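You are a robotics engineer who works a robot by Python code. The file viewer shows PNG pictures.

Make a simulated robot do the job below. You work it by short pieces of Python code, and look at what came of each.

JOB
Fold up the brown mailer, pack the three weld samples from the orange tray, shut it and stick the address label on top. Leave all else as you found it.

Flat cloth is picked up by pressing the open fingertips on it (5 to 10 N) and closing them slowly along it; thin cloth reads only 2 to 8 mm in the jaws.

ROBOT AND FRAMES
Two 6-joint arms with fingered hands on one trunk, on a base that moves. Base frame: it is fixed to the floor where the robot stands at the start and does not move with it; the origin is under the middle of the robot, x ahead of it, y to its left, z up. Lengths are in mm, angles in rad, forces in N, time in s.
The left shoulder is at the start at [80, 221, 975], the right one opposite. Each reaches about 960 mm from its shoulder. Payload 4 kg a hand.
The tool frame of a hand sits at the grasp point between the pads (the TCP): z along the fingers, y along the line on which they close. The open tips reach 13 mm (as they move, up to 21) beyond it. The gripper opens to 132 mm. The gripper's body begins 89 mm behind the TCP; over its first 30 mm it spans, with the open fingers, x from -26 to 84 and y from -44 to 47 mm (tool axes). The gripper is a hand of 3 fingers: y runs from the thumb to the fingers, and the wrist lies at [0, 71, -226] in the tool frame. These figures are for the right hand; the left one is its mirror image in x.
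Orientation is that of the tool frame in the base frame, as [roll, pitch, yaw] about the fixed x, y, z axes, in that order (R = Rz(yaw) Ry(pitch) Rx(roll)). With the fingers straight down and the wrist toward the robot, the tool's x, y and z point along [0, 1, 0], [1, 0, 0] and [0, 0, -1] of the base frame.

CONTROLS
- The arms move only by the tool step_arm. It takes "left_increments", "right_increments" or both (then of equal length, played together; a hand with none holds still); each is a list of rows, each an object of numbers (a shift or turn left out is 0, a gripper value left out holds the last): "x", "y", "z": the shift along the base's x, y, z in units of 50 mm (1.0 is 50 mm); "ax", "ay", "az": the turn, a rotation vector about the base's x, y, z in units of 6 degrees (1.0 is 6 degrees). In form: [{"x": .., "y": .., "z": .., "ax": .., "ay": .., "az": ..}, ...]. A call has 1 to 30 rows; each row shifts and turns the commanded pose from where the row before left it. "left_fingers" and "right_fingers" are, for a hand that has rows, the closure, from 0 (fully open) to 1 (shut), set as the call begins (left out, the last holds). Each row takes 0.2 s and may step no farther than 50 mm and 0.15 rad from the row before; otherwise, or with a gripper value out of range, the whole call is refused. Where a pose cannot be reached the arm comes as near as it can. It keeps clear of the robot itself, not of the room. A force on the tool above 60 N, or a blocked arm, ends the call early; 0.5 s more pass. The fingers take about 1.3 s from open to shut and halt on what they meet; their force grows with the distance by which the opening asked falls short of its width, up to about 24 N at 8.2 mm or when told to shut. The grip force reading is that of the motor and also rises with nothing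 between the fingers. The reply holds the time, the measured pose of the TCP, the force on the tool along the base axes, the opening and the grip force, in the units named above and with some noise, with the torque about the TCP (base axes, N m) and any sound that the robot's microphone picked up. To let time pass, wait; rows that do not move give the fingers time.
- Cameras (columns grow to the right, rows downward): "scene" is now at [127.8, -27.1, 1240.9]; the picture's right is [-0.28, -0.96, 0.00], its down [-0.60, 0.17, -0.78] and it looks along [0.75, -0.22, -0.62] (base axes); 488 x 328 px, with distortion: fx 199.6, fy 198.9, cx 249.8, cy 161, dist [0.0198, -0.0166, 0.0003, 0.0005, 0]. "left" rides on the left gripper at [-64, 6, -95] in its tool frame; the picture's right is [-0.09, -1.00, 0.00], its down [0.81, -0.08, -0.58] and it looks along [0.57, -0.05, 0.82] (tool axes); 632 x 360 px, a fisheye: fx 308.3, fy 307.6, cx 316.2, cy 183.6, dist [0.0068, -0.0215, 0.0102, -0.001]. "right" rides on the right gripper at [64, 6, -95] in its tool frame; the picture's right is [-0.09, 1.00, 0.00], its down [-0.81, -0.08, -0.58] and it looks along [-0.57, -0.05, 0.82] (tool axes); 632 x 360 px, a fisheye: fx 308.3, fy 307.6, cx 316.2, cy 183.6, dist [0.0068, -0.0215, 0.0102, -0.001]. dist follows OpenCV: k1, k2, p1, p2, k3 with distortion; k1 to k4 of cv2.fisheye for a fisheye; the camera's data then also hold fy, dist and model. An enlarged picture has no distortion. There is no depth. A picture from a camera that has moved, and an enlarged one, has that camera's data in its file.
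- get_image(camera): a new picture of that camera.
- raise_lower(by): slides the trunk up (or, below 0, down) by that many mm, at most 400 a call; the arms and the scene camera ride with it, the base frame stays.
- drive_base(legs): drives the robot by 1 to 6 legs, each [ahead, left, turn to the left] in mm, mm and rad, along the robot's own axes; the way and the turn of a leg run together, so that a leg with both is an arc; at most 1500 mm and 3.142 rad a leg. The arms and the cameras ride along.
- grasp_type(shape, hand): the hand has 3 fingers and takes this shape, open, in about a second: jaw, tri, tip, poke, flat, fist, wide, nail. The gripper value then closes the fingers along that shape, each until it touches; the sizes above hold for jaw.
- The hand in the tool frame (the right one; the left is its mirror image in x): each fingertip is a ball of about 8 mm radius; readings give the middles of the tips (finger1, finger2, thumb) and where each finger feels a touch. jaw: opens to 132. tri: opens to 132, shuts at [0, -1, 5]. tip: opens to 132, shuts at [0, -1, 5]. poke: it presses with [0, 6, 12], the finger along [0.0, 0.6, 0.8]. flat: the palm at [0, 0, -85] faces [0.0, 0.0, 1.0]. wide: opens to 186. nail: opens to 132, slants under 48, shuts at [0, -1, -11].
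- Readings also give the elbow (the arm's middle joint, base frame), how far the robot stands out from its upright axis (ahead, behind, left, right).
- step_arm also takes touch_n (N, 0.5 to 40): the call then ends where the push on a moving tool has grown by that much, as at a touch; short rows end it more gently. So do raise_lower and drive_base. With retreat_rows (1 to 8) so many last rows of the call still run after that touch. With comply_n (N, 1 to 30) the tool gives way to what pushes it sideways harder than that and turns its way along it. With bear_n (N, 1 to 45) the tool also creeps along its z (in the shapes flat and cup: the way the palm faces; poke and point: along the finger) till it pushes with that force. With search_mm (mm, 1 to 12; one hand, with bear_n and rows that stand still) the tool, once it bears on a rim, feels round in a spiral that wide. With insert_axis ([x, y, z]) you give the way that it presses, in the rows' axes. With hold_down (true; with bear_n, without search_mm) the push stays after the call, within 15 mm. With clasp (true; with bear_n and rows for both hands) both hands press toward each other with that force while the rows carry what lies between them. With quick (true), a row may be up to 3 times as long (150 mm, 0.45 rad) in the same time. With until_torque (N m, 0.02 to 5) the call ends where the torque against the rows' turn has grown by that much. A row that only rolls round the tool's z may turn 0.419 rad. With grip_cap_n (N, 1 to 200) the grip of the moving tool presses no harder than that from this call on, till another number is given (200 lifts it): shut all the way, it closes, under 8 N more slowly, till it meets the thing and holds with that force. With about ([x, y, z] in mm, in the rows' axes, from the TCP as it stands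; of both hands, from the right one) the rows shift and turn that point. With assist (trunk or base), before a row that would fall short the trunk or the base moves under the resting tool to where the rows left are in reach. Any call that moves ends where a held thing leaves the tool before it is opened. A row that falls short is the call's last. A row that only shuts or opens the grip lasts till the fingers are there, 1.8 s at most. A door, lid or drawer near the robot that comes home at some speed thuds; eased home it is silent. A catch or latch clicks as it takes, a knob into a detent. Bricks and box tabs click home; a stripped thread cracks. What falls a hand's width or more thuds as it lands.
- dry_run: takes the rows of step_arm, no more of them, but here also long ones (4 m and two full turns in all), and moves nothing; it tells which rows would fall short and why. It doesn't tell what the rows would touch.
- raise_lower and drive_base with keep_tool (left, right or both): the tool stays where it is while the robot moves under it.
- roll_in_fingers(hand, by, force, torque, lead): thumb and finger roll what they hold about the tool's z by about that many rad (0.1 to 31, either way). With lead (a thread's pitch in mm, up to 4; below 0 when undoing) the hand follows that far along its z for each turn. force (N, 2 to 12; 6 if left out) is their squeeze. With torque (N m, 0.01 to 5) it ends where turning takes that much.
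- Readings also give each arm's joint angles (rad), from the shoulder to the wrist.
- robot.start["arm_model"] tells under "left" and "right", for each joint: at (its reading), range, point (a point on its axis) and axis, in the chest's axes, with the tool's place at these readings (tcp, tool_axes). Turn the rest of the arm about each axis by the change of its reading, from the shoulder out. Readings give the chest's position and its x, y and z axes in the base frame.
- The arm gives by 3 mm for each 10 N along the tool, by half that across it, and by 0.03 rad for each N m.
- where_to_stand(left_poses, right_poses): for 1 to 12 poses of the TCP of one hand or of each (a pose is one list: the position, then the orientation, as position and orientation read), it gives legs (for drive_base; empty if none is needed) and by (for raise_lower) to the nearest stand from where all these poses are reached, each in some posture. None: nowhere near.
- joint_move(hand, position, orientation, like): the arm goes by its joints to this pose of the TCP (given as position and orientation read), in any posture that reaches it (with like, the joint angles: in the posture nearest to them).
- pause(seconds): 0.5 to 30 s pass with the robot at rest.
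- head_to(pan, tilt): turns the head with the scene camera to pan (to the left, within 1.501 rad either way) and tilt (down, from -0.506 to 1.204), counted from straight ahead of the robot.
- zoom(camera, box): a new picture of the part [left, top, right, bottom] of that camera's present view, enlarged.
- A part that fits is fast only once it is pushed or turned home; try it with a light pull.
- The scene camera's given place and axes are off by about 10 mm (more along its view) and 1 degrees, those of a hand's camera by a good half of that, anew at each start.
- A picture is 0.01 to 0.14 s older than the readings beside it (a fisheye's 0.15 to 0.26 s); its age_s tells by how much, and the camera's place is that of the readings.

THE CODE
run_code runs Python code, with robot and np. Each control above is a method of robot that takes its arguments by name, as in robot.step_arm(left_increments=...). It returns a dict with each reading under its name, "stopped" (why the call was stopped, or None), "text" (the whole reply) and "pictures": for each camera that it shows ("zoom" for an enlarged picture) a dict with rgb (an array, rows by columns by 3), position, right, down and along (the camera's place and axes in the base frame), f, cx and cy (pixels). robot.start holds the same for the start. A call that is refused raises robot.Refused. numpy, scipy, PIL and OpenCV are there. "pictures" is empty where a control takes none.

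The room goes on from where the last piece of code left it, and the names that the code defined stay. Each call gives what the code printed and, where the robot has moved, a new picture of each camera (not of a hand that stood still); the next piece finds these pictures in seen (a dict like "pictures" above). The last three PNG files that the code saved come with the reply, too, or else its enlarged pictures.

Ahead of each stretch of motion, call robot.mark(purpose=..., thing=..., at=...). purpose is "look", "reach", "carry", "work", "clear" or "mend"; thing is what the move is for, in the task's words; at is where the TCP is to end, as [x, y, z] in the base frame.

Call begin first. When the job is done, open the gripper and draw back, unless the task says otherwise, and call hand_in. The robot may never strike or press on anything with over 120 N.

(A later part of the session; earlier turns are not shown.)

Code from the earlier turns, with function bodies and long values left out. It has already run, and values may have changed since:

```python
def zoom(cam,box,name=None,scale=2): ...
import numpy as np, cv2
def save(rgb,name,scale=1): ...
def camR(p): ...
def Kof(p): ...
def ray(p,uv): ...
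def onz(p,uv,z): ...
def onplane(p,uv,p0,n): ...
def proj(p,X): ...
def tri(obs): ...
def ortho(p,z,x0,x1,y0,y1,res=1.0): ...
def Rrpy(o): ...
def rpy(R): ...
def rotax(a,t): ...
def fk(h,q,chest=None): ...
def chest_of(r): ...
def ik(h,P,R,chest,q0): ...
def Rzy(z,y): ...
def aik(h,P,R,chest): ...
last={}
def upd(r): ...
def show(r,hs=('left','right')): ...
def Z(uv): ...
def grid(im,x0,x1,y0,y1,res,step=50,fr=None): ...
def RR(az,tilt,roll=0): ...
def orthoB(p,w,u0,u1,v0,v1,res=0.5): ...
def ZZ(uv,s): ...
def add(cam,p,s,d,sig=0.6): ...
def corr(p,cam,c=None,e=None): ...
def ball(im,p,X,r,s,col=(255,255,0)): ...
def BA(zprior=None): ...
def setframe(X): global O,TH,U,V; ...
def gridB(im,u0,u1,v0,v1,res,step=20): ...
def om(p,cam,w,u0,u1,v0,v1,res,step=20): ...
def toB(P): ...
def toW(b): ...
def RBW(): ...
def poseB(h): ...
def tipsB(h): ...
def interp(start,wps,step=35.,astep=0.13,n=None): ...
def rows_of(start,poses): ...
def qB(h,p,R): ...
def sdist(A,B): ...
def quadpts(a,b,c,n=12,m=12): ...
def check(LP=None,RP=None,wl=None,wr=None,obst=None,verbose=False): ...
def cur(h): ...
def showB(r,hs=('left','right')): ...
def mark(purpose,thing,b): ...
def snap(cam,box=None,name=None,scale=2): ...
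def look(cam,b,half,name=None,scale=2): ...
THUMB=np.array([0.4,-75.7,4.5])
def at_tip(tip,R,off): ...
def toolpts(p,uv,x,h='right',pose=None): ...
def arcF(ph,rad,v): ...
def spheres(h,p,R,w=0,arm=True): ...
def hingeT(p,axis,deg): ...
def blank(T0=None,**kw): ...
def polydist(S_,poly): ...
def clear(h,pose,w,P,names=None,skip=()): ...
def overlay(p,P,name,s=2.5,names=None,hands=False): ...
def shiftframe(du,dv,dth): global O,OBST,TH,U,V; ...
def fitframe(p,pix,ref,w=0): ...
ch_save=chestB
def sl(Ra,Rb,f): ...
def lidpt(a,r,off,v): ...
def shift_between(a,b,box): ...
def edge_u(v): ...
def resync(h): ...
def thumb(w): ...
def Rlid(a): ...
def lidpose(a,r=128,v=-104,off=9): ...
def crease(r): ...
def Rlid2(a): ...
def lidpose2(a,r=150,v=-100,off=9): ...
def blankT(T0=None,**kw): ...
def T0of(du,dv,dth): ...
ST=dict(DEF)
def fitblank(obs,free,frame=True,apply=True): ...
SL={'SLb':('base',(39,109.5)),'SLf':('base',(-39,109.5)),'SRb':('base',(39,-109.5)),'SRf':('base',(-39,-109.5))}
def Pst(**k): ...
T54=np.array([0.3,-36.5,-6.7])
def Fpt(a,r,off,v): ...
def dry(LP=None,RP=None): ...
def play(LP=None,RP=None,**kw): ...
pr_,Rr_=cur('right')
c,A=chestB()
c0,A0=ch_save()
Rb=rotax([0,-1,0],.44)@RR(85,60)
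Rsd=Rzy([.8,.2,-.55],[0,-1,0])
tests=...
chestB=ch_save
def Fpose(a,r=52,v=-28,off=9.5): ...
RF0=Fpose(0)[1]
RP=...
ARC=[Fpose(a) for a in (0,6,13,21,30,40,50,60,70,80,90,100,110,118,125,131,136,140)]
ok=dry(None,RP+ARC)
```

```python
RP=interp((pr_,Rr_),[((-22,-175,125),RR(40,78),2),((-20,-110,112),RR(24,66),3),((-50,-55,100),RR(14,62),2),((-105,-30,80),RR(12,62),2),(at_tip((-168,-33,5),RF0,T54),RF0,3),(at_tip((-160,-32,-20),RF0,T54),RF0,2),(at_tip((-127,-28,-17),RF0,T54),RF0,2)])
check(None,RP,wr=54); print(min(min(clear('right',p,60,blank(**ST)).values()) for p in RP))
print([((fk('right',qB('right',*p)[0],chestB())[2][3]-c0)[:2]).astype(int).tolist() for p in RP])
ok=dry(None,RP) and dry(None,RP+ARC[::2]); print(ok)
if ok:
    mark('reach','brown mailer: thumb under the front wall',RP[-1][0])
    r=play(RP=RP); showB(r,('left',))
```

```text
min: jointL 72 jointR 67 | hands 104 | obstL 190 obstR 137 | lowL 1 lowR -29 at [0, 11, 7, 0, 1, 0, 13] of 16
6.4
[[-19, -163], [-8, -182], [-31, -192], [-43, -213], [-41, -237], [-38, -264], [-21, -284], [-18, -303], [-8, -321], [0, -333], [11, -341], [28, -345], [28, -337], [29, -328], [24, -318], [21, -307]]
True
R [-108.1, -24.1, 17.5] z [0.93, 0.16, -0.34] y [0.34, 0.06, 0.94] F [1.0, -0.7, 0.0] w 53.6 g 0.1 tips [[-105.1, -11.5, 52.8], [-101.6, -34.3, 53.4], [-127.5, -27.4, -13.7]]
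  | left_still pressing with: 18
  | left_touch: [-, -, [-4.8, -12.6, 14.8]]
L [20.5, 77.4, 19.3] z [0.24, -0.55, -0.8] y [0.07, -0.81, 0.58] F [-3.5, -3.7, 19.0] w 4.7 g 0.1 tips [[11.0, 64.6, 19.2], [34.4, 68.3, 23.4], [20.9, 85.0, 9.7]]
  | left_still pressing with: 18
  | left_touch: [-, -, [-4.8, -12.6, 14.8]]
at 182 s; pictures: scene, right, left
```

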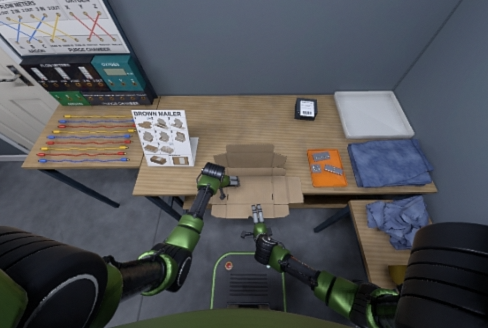

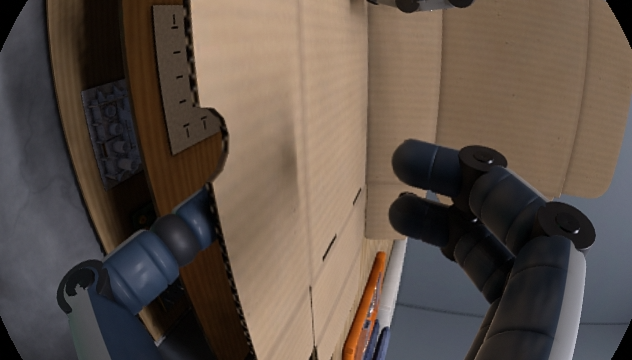

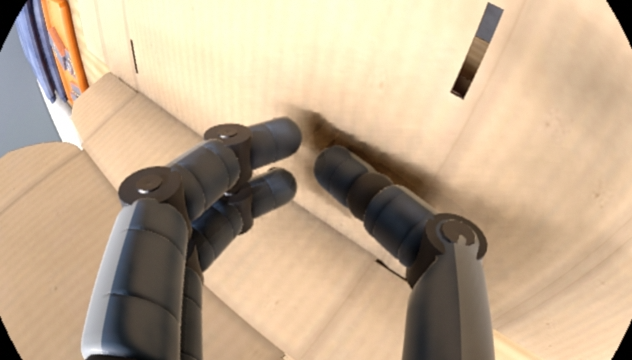

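```python
r=robot.step_arm(left_increments=[{}]*4,bear_n=26,hold_down=True,insert_axis=[0,0,-1]); upd(r)
mark('work','brown mailer: fold the front wall up',Fpose(140)[0])
r=play(RP=[Fpose(a) for a in (0,6,13,21,30,40,50,60,70,80,90,100,110,118,125,130,134)],still=3); showB(r,('left',))
zs=look('scene',(0,0,40),60); overlay(zs,Pst(F=134),'o1.png')
```

```text
R [-19.8, -24.0, 74.5] z [0.83, 0.09, -0.55] y [0.55, 0.06, 0.83] F [-1.8, -1.2, 3.5] w 54.0 g 0.0 tips [[-7.9, -10.8, 107.7], [-5.8, -33.8, 108.3], [-45.3, -26.1, 49.7]]
  | left_mean force: [-0.27, -2.12, 26.62]
  | left_still pressing with: 26
  | left_touch: [-, -, [-4.9, -10.5, 13.8]]
  | right_mean force: [-2.76, 0.03, 2.81]
  | right_touch: [-, -, [-5.4, -36.6, 1.5]]
L [22.4, 76.4, 17.8] z [0.24, -0.55, -0.8] y [0.06, -0.81, 0.58] F [-1.1, -1.6, 27.5] w 4.5 g 0.1 tips [[12.9, 63.7, 17.6], [36.3, 67.3, 22.1], [23.0, 82.9, 8.2]]
  | left_mean force: [-0.27, -2.12, 26.62]
  | left_still pressing with: 26
  | left_touch: [-, -, [-4.9, -10.5, 13.8]]
  | right_mean force: [-2.76, 0.03, 2.81]
  | right_touch: [-, -, [-5.4, -36.6, 1.5]]
at 188 s; pictures: scene, right, o1.png
```

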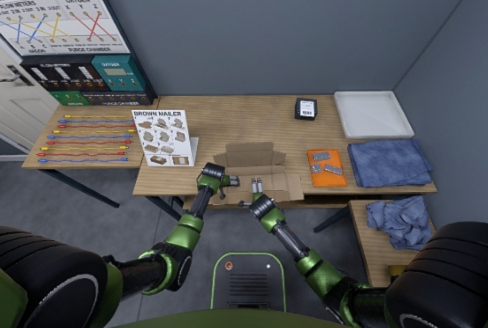

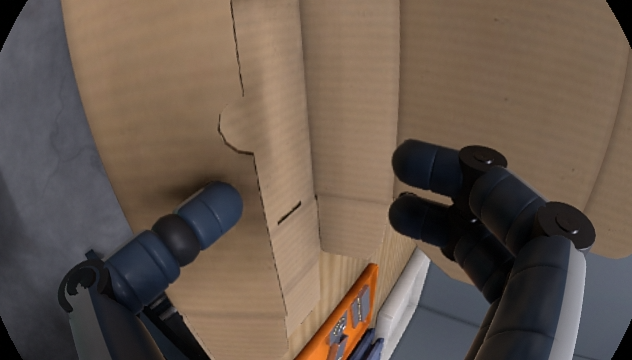

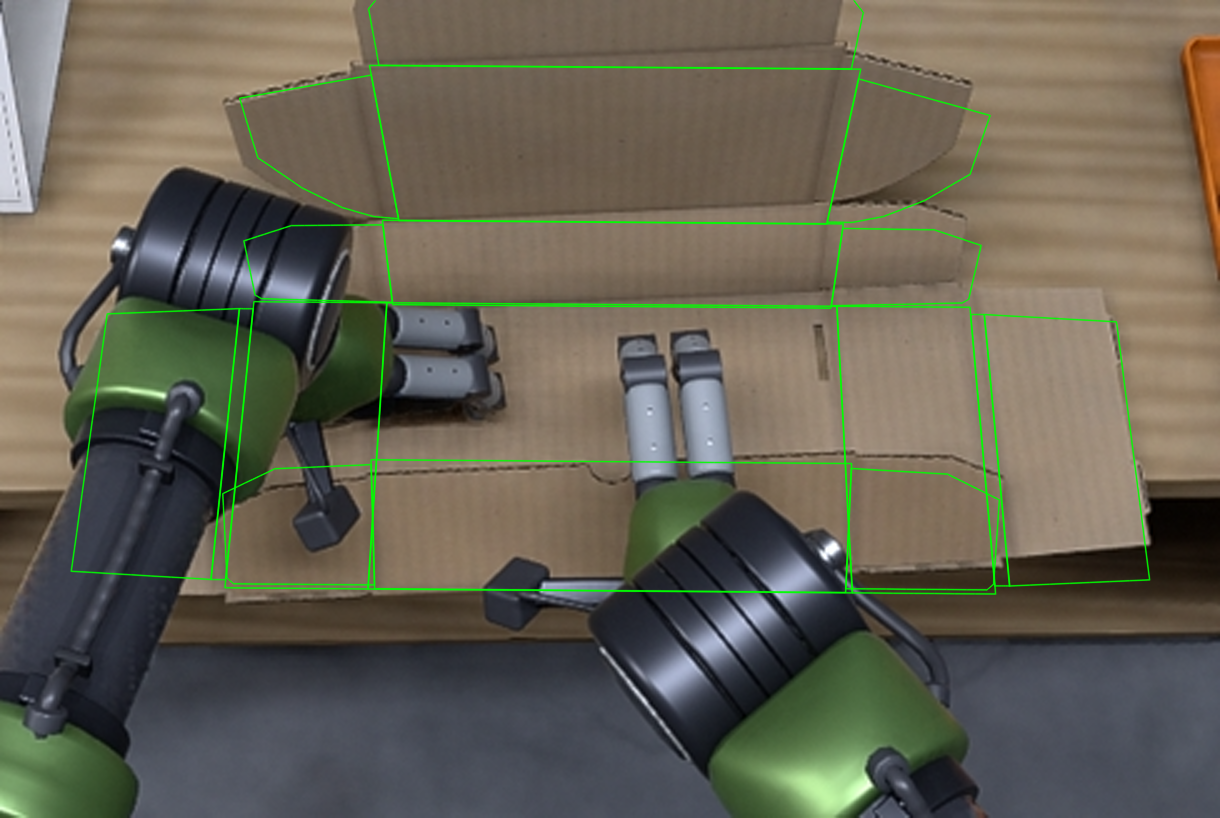

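```python
ST.update(F=128)
fitblank([(zs,2.5,[(*SL['SRb'],(821,352)),('iR',(-67.8,-257),(1150,543)),('iR',(67.8,-257),(1101,290)),('oL',(-75,183),(226,603)),('oR',(-75,-183),(1003,567)),('F',(-142,11),(588,464)),('F',(-142,-112),(848,453)),('F',(-142,112),(372,472)),('lid',(288,106),(353,64)),('lid',(288,-106),(846,44)),('dL',(259,165),(224,103)),('dR',(259,-165),(972,85)),('eBR',(124,-182),(966,217))])],['F'])
print(tipsB('right')[2],edge_u(200),edge_u(-200))
r=play(RP=[Fpose(a,r=54) for a in (131,135,138,141,144)],still=4); showB(r,('left',))
zs=look('scene',(0,0,40),60); overlay(zs,Pst(F=140),'o1.png')
```

```text
frame [4.7 1.3 3.1] {'F': 125.6} resid mm [0.1, 0.9, 0.8, 3.1, 3.1, 0.4, 2.5, 1.2, 1.3, 2.0, 1.3, 2.6, 0.7]
[-51.40196472 -24.73426288  49.71741092] -17.529194977594408 -31.958923934829922
R [-14.0, -24.4, 70.2] z [0.82, 0.09, -0.57] y [0.56, 0.06, 0.82] F [-5.5, -0.3, 1.8] w 54.0 g 0.0 tips [[-1.4, -11.2, 103.1], [0.6, -34.2, 103.8], [-40.6, -26.5, 45.1]]
  | left_mean force: [0.94, -1.76, 26.61]
  | left_still pressing with: 26
  | left_touch: [-, -, [-5.3, -11.2, 14.1]]
  | right_mean force: [-6.39, -2.42, 2.8]
  | right_touch: [-, -, [-4.7, -36.7, 2.0]]
L [22.0, 73.9, 18.1] z [0.21, -0.56, -0.8] y [0.01, -0.82, 0.58] F [-0.0, -1.2, 27.2] w 4.6 g 0.1 tips [[11.8, 61.7, 17.9], [35.3, 64.0, 22.4], [22.9, 80.4, 8.6]]
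  | left_mean force: [0.94, -1.76, 26.61]
  | left_still pressing with: 26
  | left_touch: [-, -, [-5.3, -11.2, 14.1]]
  | right_mean force: [-6.39, -2.42, 2.8]
  | right_touch: [-, -, [-4.7, -36.7, 2.0]]
at 190 s; pictures: scene, right, o1.png
```

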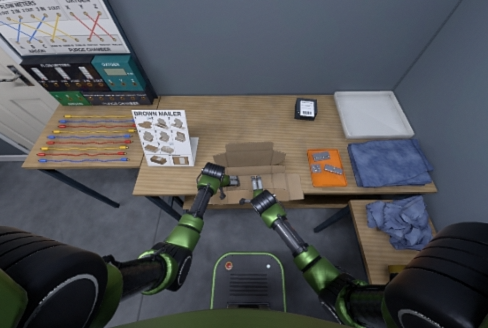

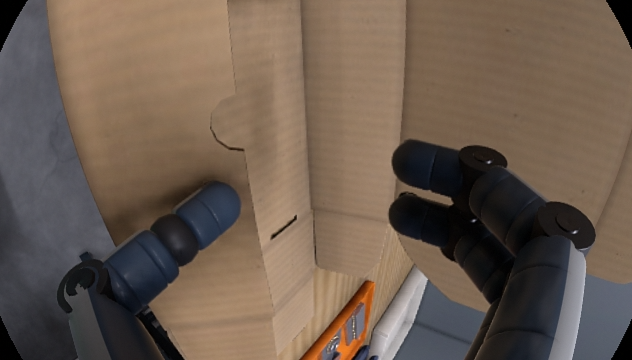

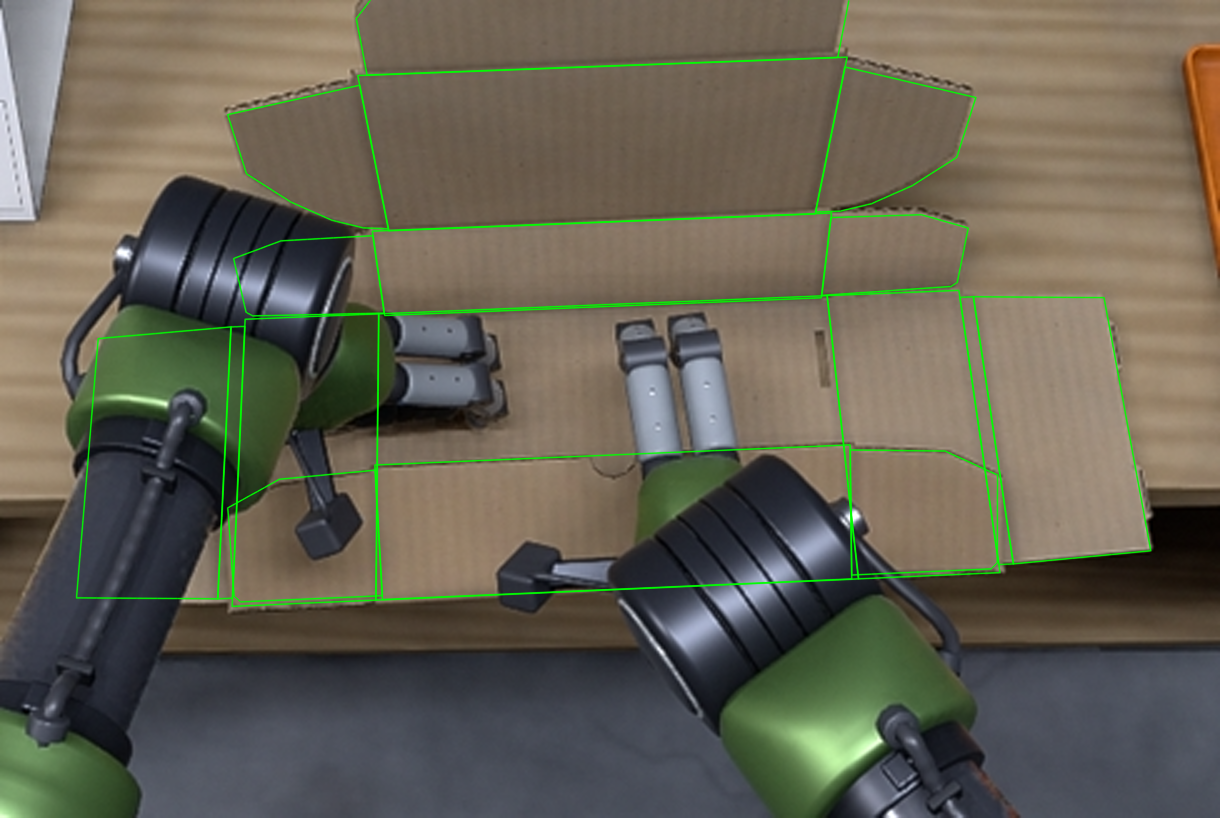

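```python
r=robot.pause(seconds=1.5); upd(r)
def earpt(name,e,lever=52,h=33,off=9,dw=9):
    s=1 if name[2]=='L' else -1; fb=name[1]; a=dict(ST); a[name]=e; a[fb]=ST[fb]+dw*np.cos(np.radians(e))*min(1,max(0,e)/20)
    T=blankT(**a)[name]; u=(75+h)*(1 if fb=='B' else -1)
    return (T@np.array([u,s*(112+lever),-0.8-off,1]))[:3],a
REF=RR(78,46)
ST.update(F=79)
def earposeR(name,e,R,**k): return (at_tip(earpt(name,e,**k)[0],R,THUMB),R)
EAR=[earposeR('eFR',e,REF) for e in (-12,0,12,25,40,55,70,85,100,115,128,138,145,150)]
for e in (0,45,90,120,150): print(e,earpt('eFR',e)[0].round(0),clear('right',earposeR('eFR',e,REF),132,blank(**earpt('eFR',e)[1]),['F','eFR','eBR','dR','lid','oR']))
check(None,EAR,wr=132)
REL=[Fpose(a,r=54) for a in (138,128,116,104,92,80,70,62)]
RP=interp(REL[-1],[(REL[-1][0]+[-5,-25,45],RR(15,60),2),((-70,-95,135),RR(45,52),4),(EAR[0][0]+[-5,-8,45],REF,4),(EAR[0][0],REF,3)])
check(None,RP,wr=132); print([min(clear('right',p,132,blank(**ST)).values()) for p in RP])
print(dry(None,REL+RP),dry(None,REL[::2]+RP+EAR[::2]))
```

```text
0 [ -90. -164.   30.] {'F': 44.8, 'eFR': -2.0, 'eBR': 160.7, 'dR': 139.6, 'lid': 135.5, 'oR': 26.1}
45 [ -47. -155.   35.] {'F': 44.6, 'eFR': 1.4, 'eBR': 119.4, 'dR': 98.5, 'lid': 92.7, 'oR': 27.4}
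90 [ -30. -121.   42.] {'F': 44.5, 'eFR': 1.8, 'eBR': 102.9, 'dR': 87.4, 'lid': 75.5, 'oR': 34.4}
120 [-36. -94.  44.] {'F': 41.4, 'eFR': 2.1, 'eBR': 110.3, 'dR': 95.6, 'lid': 81.3, 'oR': 41.8}
150 [-54. -71.  41.] {'F': 25.7, 'eFR': 2.4, 'eBR': 131.5, 'dR': 113.3, 'lid': 98.9, 'oR': 52.6}
min: jointL 74 jointR 43 | hands 62 | obstL 191 obstR 144 | lowL 2 lowR 20 at [0, 9, 13, 0, 3, 0, 0] of 14
min: jointL 74 jointR 33 | hands 111 | obstL 191 obstR 162 | lowL 2 lowR 18 at [0, 11, 0, 0, 14, 0, 0] of 15
[32.0, 32.6, 27.8, 22.5, 17.0, 11.8, 10.1, 12.0, 13.5, 14.6, 15.6, 18.1, 10.4, 9.1, 8.7]
True True
at 191 s; pictures: scene
```

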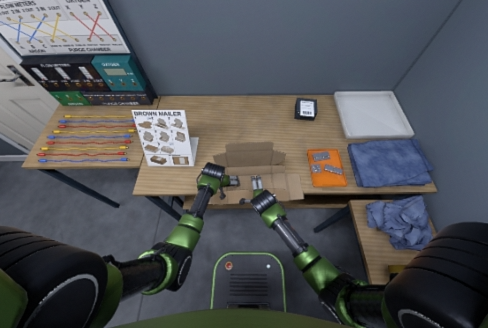

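```python
mark('clear','brown mailer: let the front wall spring up',REL[-1][0])
r=play(RP=REL,still=2)
r=robot.step_arm(left_increments=[{}]*2,bear_n=18,hold_down=True,insert_axis=[0,0,-1]); upd(r)
zs=look('scene',(0,0,40),60); overlay(zs,blank(**ST),'o1.png'); pr=snap('right'); overlay(pr,blank(**ST),'o2.png',2)
```

```text
R [-86.9, -24.8, 76.0] z [0.9, 0.11, -0.41] y [0.41, 0.05, 0.91] F [-0.4, 0.1, 0.4] w 53.5 g 0.0 tips [[-80.5, -12.0, 110.8], [-78.1, -35.0, 111.5], [-109.2, -28.6, 45.5]]
  | left_mean force: [-0.69, -1.9, 27.59]
  | left_still pressing with: 26
  | left_touch: [-, -, [-4.9, -11.7, 13.9]]
  | right_mean force: [0.26, -0.06, -0.1]
at 195 s; pictures: scene, right, o1.png, o2.png
```

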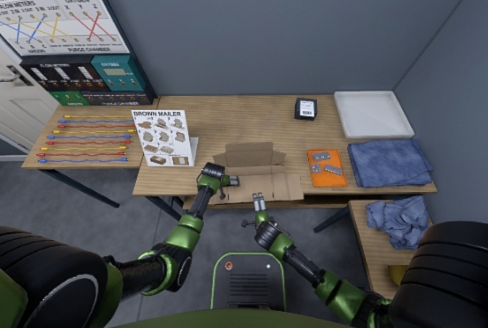

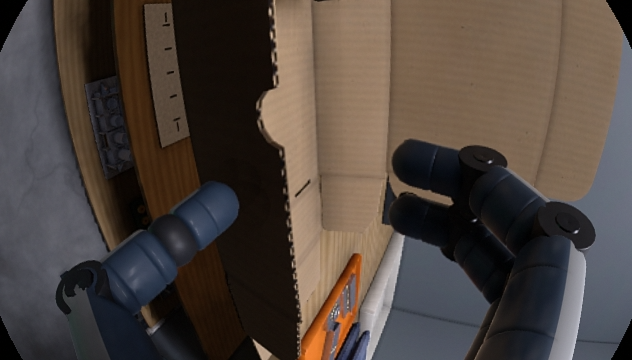

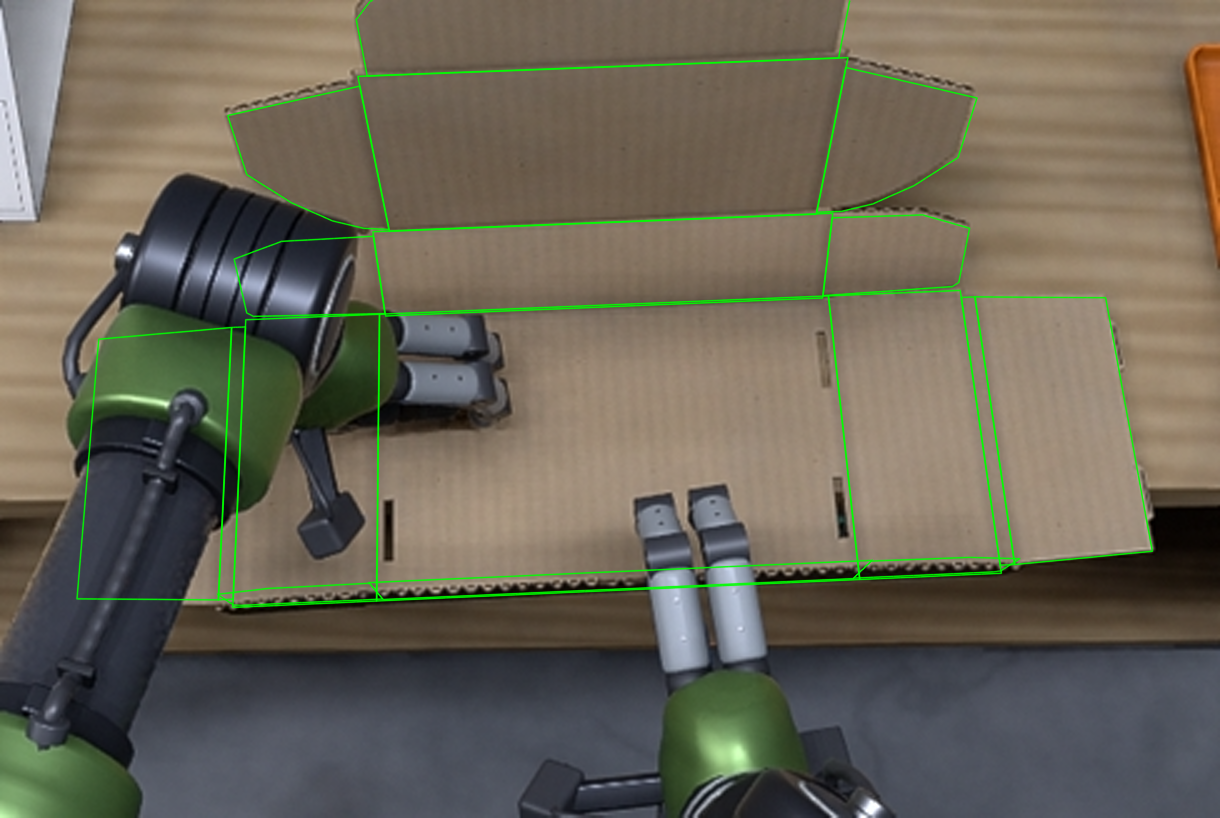

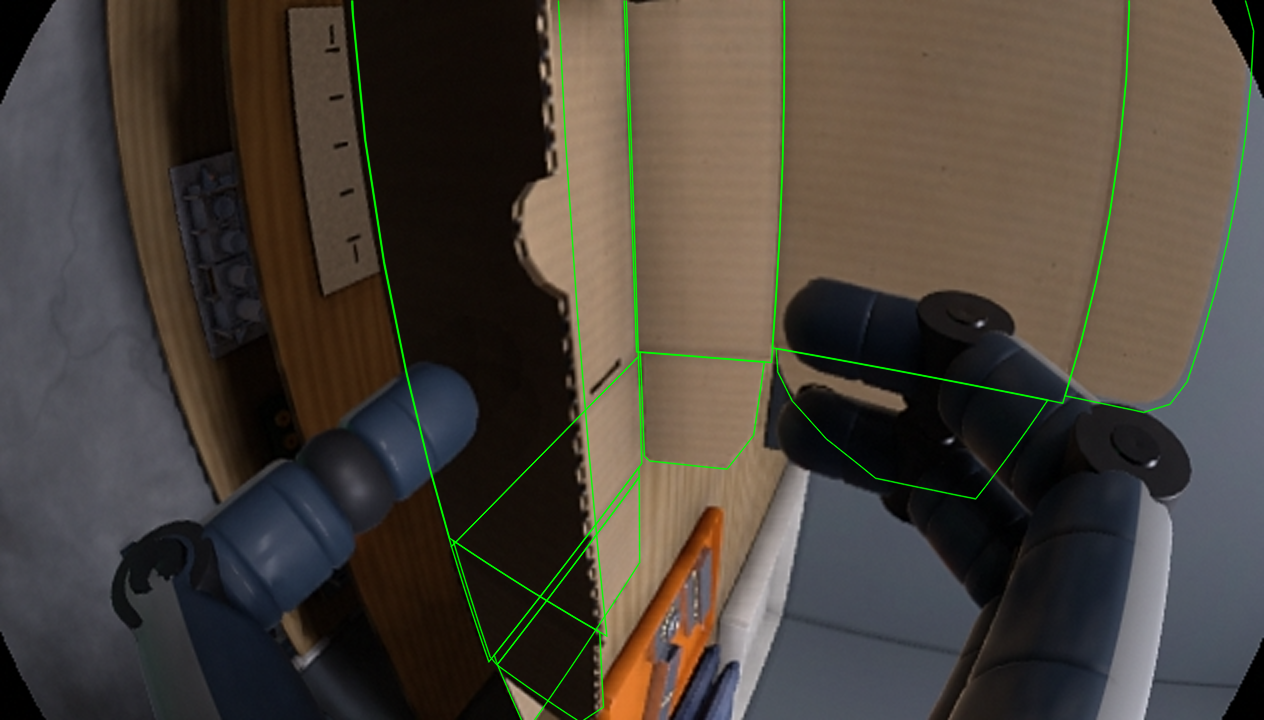

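```python
ST.update(F=75.5)
EAR=[earposeR('eFR',e,REF) for e in (-14,0,12,25,40,55,70,85,100,115,128,138,146,152)]
p,R=cur('right')
RP=interp((p,R),[(p+[-8,-25,45],RR(15,60),2),((-76,-97,135),RR(45,52),4),(EAR[0][0]+[-7,-8,45],REF,4),(EAR[0][0],REF,3)])
print([min(clear('right',p,132,blank(**ST)).values()) for p in RP])
mark('reach','brown mailer: right front ear',RP[-1][0])
r=play(RP=RP,rf=0.0,quiet=True); resync('right')
mark('work','brown mailer: fold the right front ear in',EAR[-1][0])
r=play(RP=EAR[1:],still=5)
zs=look('scene',(-20,-80,40),45); overlay(zs,blank(**earpt('eFR',152)[1]),'o1.png'); pr=snap('right'); overlay(pr,blank(**earpt('eFR',152)[1]),'o2.png',2)
```

```text
[31.2, 31.8, 27.3, 22.5, 17.8, 13.4, 12.4, 14.0, 15.1, 15.9, 16.6, 18.5, 11.4, 9.7, 9.1]
resync right [ 1.8 -0.4  2.6]
R [-47.3, -20.7, 100.0] z [0.16, 0.7, -0.7] y [0.14, 0.68, 0.72] F [0.5, 1.0, 1.3] w 131.6 g 0.0 tips [[-47.4, 35.8, 149.6], [-24.3, 31.0, 150.3], [-57.9, -69.2, 43.8]]
  | left_mean force: [1.77, -2.47, 17.0]
  | left_still pressing with: 18
  | left_touch: [-, -, [-5.0, -11.4, 14.2]]
  | right_mean force: [0.28, -0.07, 0.33]
  | right_touch: [-, -, [7.8, -76.5, 7.9]]
at 204 s; pictures: scene, right, o1.png, o2.png
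```

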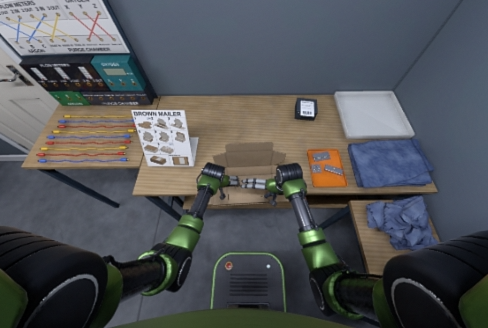

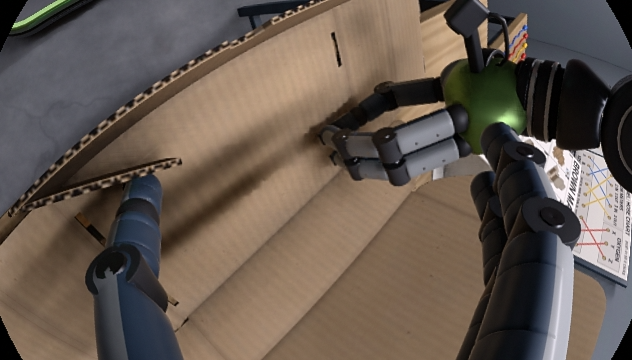

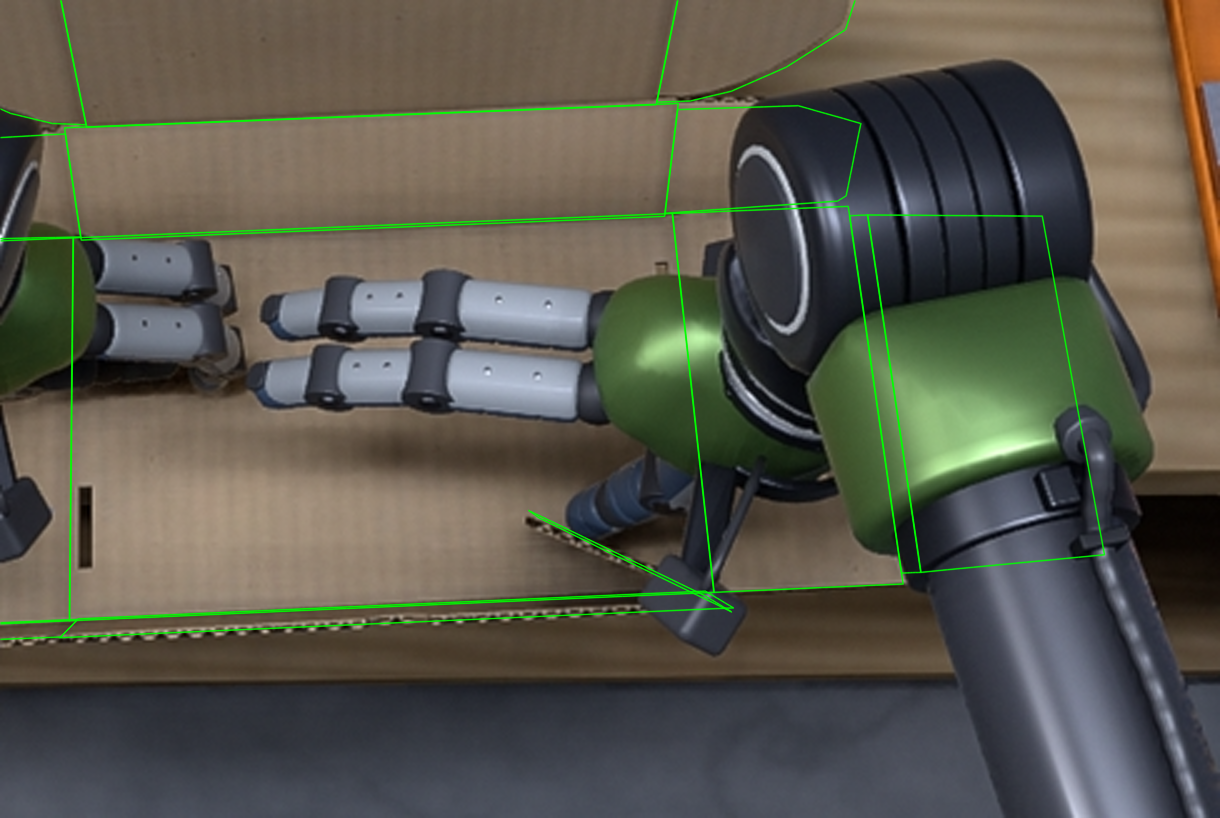

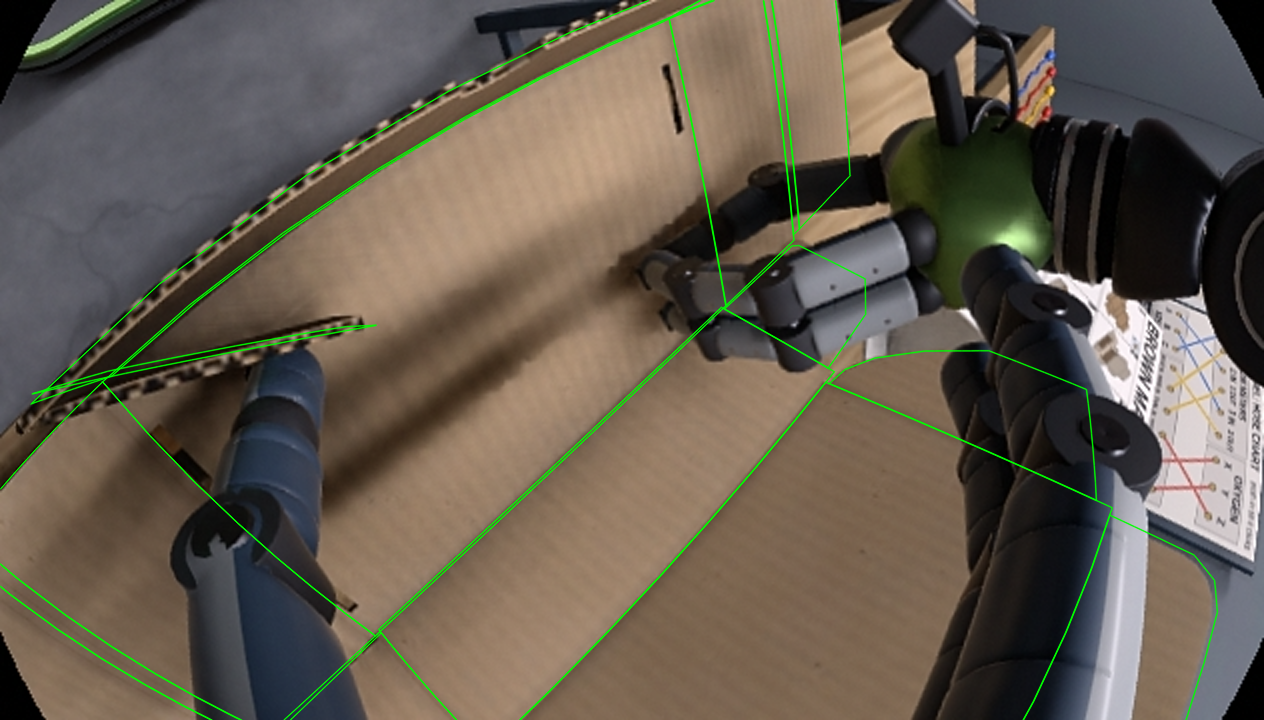

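```python
REL=[earposeR('eFR',e,REF,dw=4) for e in (145,132,118,103,88,74,62)]
mark('clear','brown mailer: let the ear spring back',REL[-1][0])
r=play(RP=REL,still=2)
pr=snap('right'); overlay(pr,Pst(eFR=90),'o2.png',2)
zs=look('scene',(-20,-80,40),45); overlay(zs,Pst(eFR=90),'o1.png')
```

```text
R [-32.6, -93.5, 98.4] z [0.16, 0.7, -0.7] y [0.14, 0.68, 0.72] F [-0.5, 0.1, 0.5] w 130.9 g 0.0 tips [[-32.7, -37.1, 148.2], [-9.6, -41.9, 148.8], [-43.3, -141.5, 41.3]]
  | left_mean force: [1.28, -2.38, 18.8]
  | left_still pressing with: 18
  | left_touch: [-, -, [-5.4, -11.9, 15.2]]
  | right_mean force: [-0.07, -0.17, -0.24]
at 206 s; pictures: scene, right, o2.png, o1.png
```

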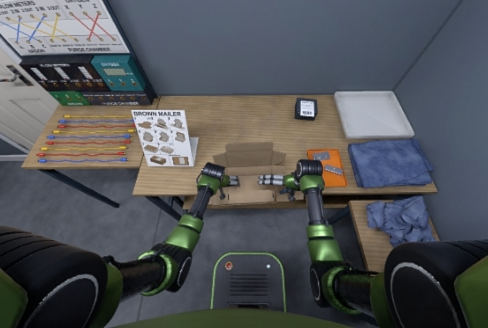

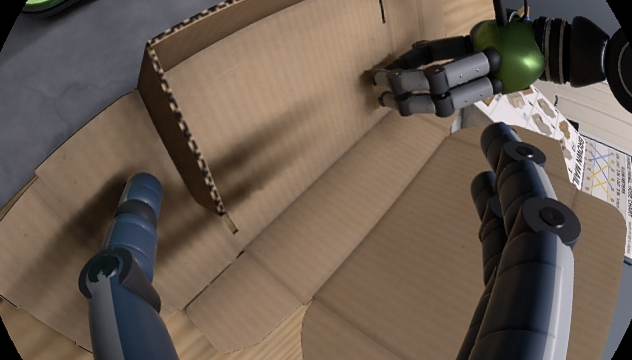

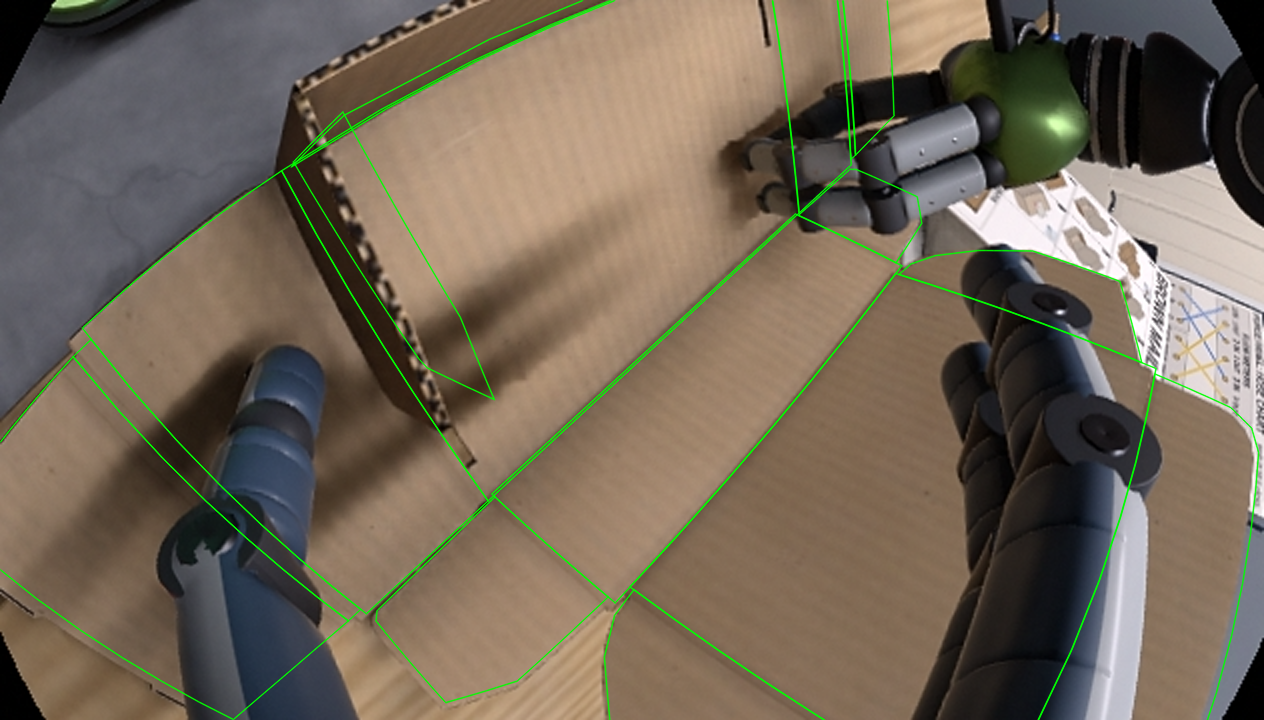

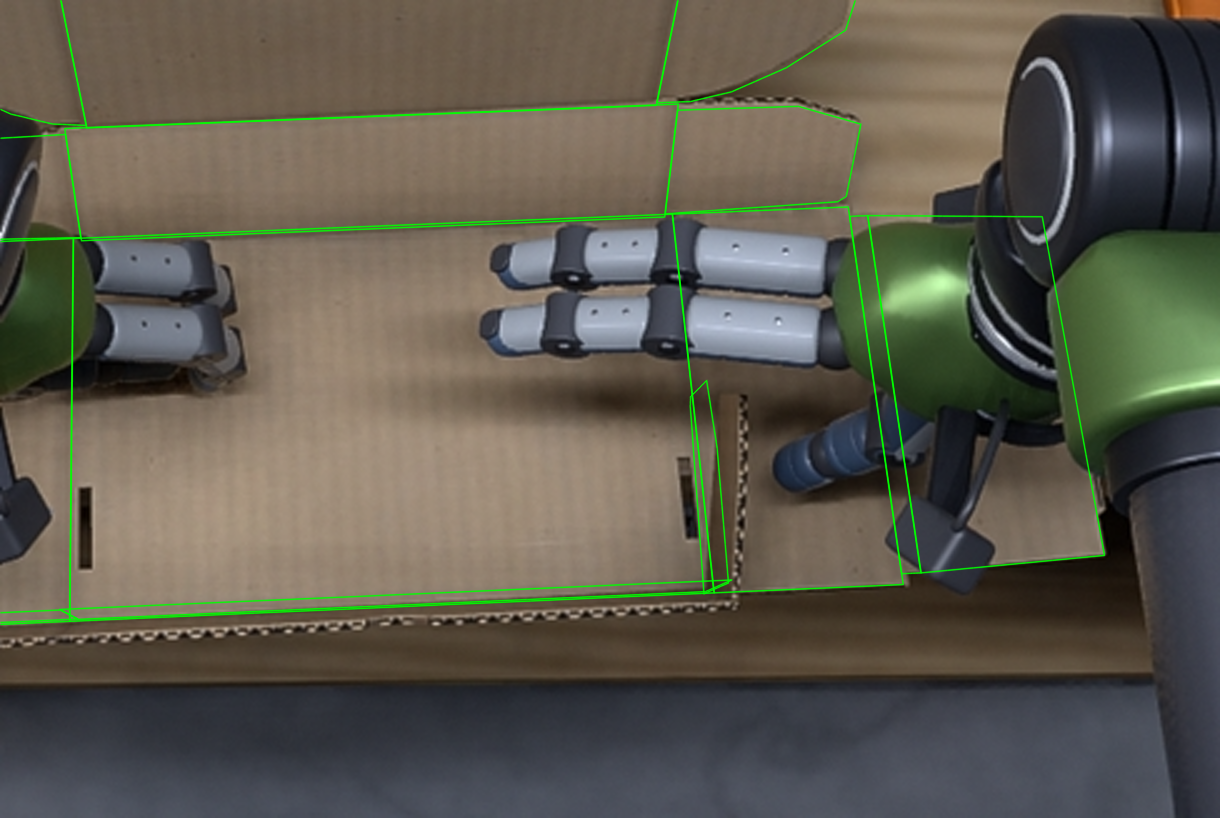

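```python
ST.update(eFR=82,F=68)
fitblank([(zs,2.5,[(*SL['SRf'],(688,498)),(*SL['SLf'],(86,529)),('F',(-142,-112),(735,604)),('eFR',(-124,-182),(742,395)),('eBR',(124,-182),(861,120)),('oR',(-75,-183),(905,585))]),
 (pr,2,[('F',(-142,-112),(296,86)),('eFR',(-124,-182),(444,427)),('eFR',(-79,-181),(400,409)),('oR',(-75,-183),(70,343)),('eBR',(124,-182),(447,706)),('base',(54.5,-109.5),(472,463))])],['F','eFR'])
Rb=rotax([0,-1,0],np.radians(27))@RR(88,52)
def Rear(e): return sl(Rb,rotax([0,-1,0],np.radians(15))@RR(92,45),np.clip(e/150,0,1))
EAR=[earposeR('eBR',e,Rear(e),h=27) for e in (-14,0,12,25,40,55,70,85,100,115,128,138,146,153)]
for e in (-14,0,25,45,90,120,153): print(e,earpt('eBR',e,h=27)[0].round(0),clear('right',earposeR('eBR',e,Rear(e),h=27),132,blank(**earpt('eBR',max(e,0))[1]),['B','eBR','eFR','dR','lid','oR']))
check(None,EAR,wr=132)
p,R=cur('right')
RP=interp((p,R),[(at_tip((0,-190,42),sl(R,Rb,0.5),THUMB),sl(R,Rb,0.5),3),(at_tip((70,-208,34),Rb,THUMB),Rb,3),(at_tip((103,-198,28),Rb,THUMB),Rb,2),(EAR[0][0],EAR[0][1],2)])
check(None,RP,wr=132); print([min(clear('right',p,132,blank(**ST)).values()) for p in RP]); print(dry(None,RP+EAR))
```

```text
frame [-0.7 -1.4  0.6] {'F': 68.6, 'eFR': 81.1} resid mm [1.9, 1.7, 1.7, 2.2, 0.1, 1.8, 2.5, 1.4, 4.3, 3.3, 0.8, 1.2]
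-14 [ 101. -160.   21.] {'B': 45.0, 'eBR': -5.8, 'eFR': 59.1, 'dR': 23.0, 'lid': 17.4, 'oR': 26.5}
0 [  89. -164.   24.] {'B': 44.9, 'eBR': -8.0, 'eFR': 63.3, 'dR': 34.5, 'lid': 29.4, 'oR': 20.6}
25 [  63. -163.   27.] {'B': 44.5, 'eBR': -3.8, 'eFR': 66.4, 'dR': 32.7, 'lid': 32.0, 'oR': 20.0}
45 [  47. -155.   29.] {'B': 44.3, 'eBR': 1.3, 'eFR': 59.6, 'dR': 48.4, 'lid': 49.1, 'oR': 21.9}
90 [  30. -121.   36.] {'B': 44.1, 'eBR': 1.7, 'eFR': 33.7, 'dR': 56.6, 'lid': 59.1, 'oR': 29.2}
120 [ 35. -94.  39.] {'B': 40.9, 'eBR': 1.8, 'eFR': 41.3, 'dR': 54.6, 'lid': 54.0, 'oR': 37.3}
153 [ 54. -70.  35.] {'B': 23.0, 'eBR': 1.9, 'eFR': 59.7, 'dR': 44.1, 'lid': 38.5, 'oR': 50.1}
min: jointL 72 jointR 73 | hands 45 | obstL 192 obstR 117 | lowL 4 lowR 14 at [0, 12, 13, 0, 1, 0, 0] of 14
min: jointL 72 jointR 50 | hands 128 | obstL 192 obstR 87 | lowL 4 lowR 14 at [0, 0, 9, 0, 5, 0, 9] of 10
[29.7, 33.9, 34.9, 31.8, 29.1, 21.5, 13.2, 15.4, 2.0, -8.1]
True
at 206 s; pictures: scene
```

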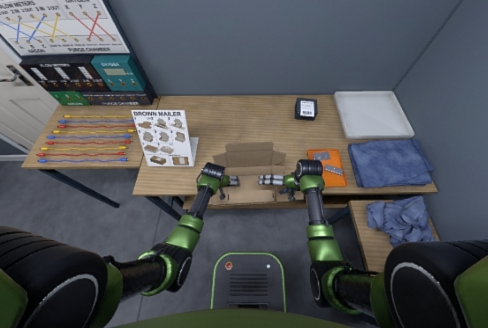

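```python
Rb=rotax([0,-1,0],np.radians(22))@RR(103,52)
def Rear(e): return sl(Rb,rotax([0,-1,0],np.radians(15))@RR(92,45),np.clip(e/120,0,1))
EAR=[earposeR('eBR',e,Rear(e),h=27) for e in (-18,0,12,25,40,55,70,85,100,115,128,138,146,154)]
for e in (-18,0,25,45,90,153): print(e,clear('right',earposeR('eBR',e,Rear(e),h=27),132,blank(**earpt('eBR',max(e,0))[1]),['B','eBR','eFR','dR','lid','oR']))
RP=interp((p,R),[(at_tip((0,-192,42),sl(R,Rb,0.5),THUMB),sl(R,Rb,0.5),3),(at_tip((70,-210,34),Rb,THUMB),Rb,3),(at_tip((107,-198,26),Rb,THUMB),Rb,2),(EAR[0][0],EAR[0][1],2)])
res=check(None,RP+EAR,wr=132); cl=[min(clear('right',p_,132,blank(**ST)).values()) for p_ in RP]; print(cl)
if min(cl)>2 and res[:,1].min()>15 and dry(None,RP+EAR):
    mark('reach','brown mailer: right rear ear',RP[-1][0])
    r=play(RP=RP,quiet=True); resync('right')
    mark('work','brown mailer: fold the right rear ear in',EAR[-1][0])
    r=play(RP=EAR[1:],still=5)
    pr=snap('right'); overlay(pr,blank(**earpt('eBR',154)[1]),'o2.png',2); zs=look('scene',(20,-80,40),45); overlay(zs,blank(**earpt('eBR',154)[1]),'o1.png')
```

```text
-18 {'B': 45.0, 'eBR': 3.3, 'eFR': 79.8, 'dR': 8.5, 'lid': 22.3, 'oR': 28.7}
0 {'B': 44.8, 'eBR': -7.4, 'eFR': 70.8, 'dR': 23.2, 'lid': 38.3, 'oR': 20.6}
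25 {'B': 44.4, 'eBR': -0.4, 'eFR': 67.1, 'dR': 21.1, 'lid': 36.0, 'oR': 19.9}
45 {'B': 44.2, 'eBR': 1.7, 'eFR': 60.2, 'dR': 33.1, 'lid': 50.7, 'oR': 21.9}
90 {'B': 44.0, 'eBR': 1.6, 'eFR': 34.4, 'dR': 54.2, 'lid': 58.5, 'oR': 29.1}
153 {'B': 23.0, 'eBR': 1.9, 'eFR': 59.7, 'dR': 44.1, 'lid': 38.5, 'oR': 50.1}
min: jointL 72 jointR 48 | hands 44 | obstL 192 obstR 89 | lowL 4 lowR 13 at [0, 0, 23, 0, 5, 0, 10] of 24
[30.6, 33.9, 34.9, 31.8, 29.2, 23.1, 14.5, 12.6, 7.6, 1.0]
at 206 s; pictures: none, as the robot has not moved
```

```python
assert dry(None,RP+EAR)
mark('reach','brown mailer: right rear ear',RP[-1][0])
r=play(RP=RP,quiet=True); resync('right')
mark('work','brown mailer: fold the right rear ear in',EAR[-1][0])
r=play(RP=[earposeR('eBR',-9,Rear(0),h=27)]+EAR[1:],still=5)
pr=snap('right'); overlay(pr,blank(**earpt('eBR',154)[1]),'o2.png',2); zs=look('scene',(20,-80,40),45); overlay(zs,blank(**earpt('eBR',154)[1]),'o1.png')
```

```text
R [38.0, -17.0, 90.1] z [0.16, 0.7, -0.69] y [-0.21, 0.71, 0.68] F [-0.8, 0.0, -0.1] w 130.5 g 0.0 tips [[12.1, 38.5, 133.8], [34.8, 39.5, 140.3], [53.7, -67.2, 36.0]]
  | left_mean force: [1.21, -2.71, 18.53]
  | left_still pressing with: 18
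  | left_touch: [-, -, [-5.2, -12.3, 14.6]]
  | right_mean force: [-0.17, -0.11, 0.02]
  | right_touch: [-, -, [-5.8, -79.3, 10.4]]
at 212 s; pictures: scene, right, o2.png, o1.png
```

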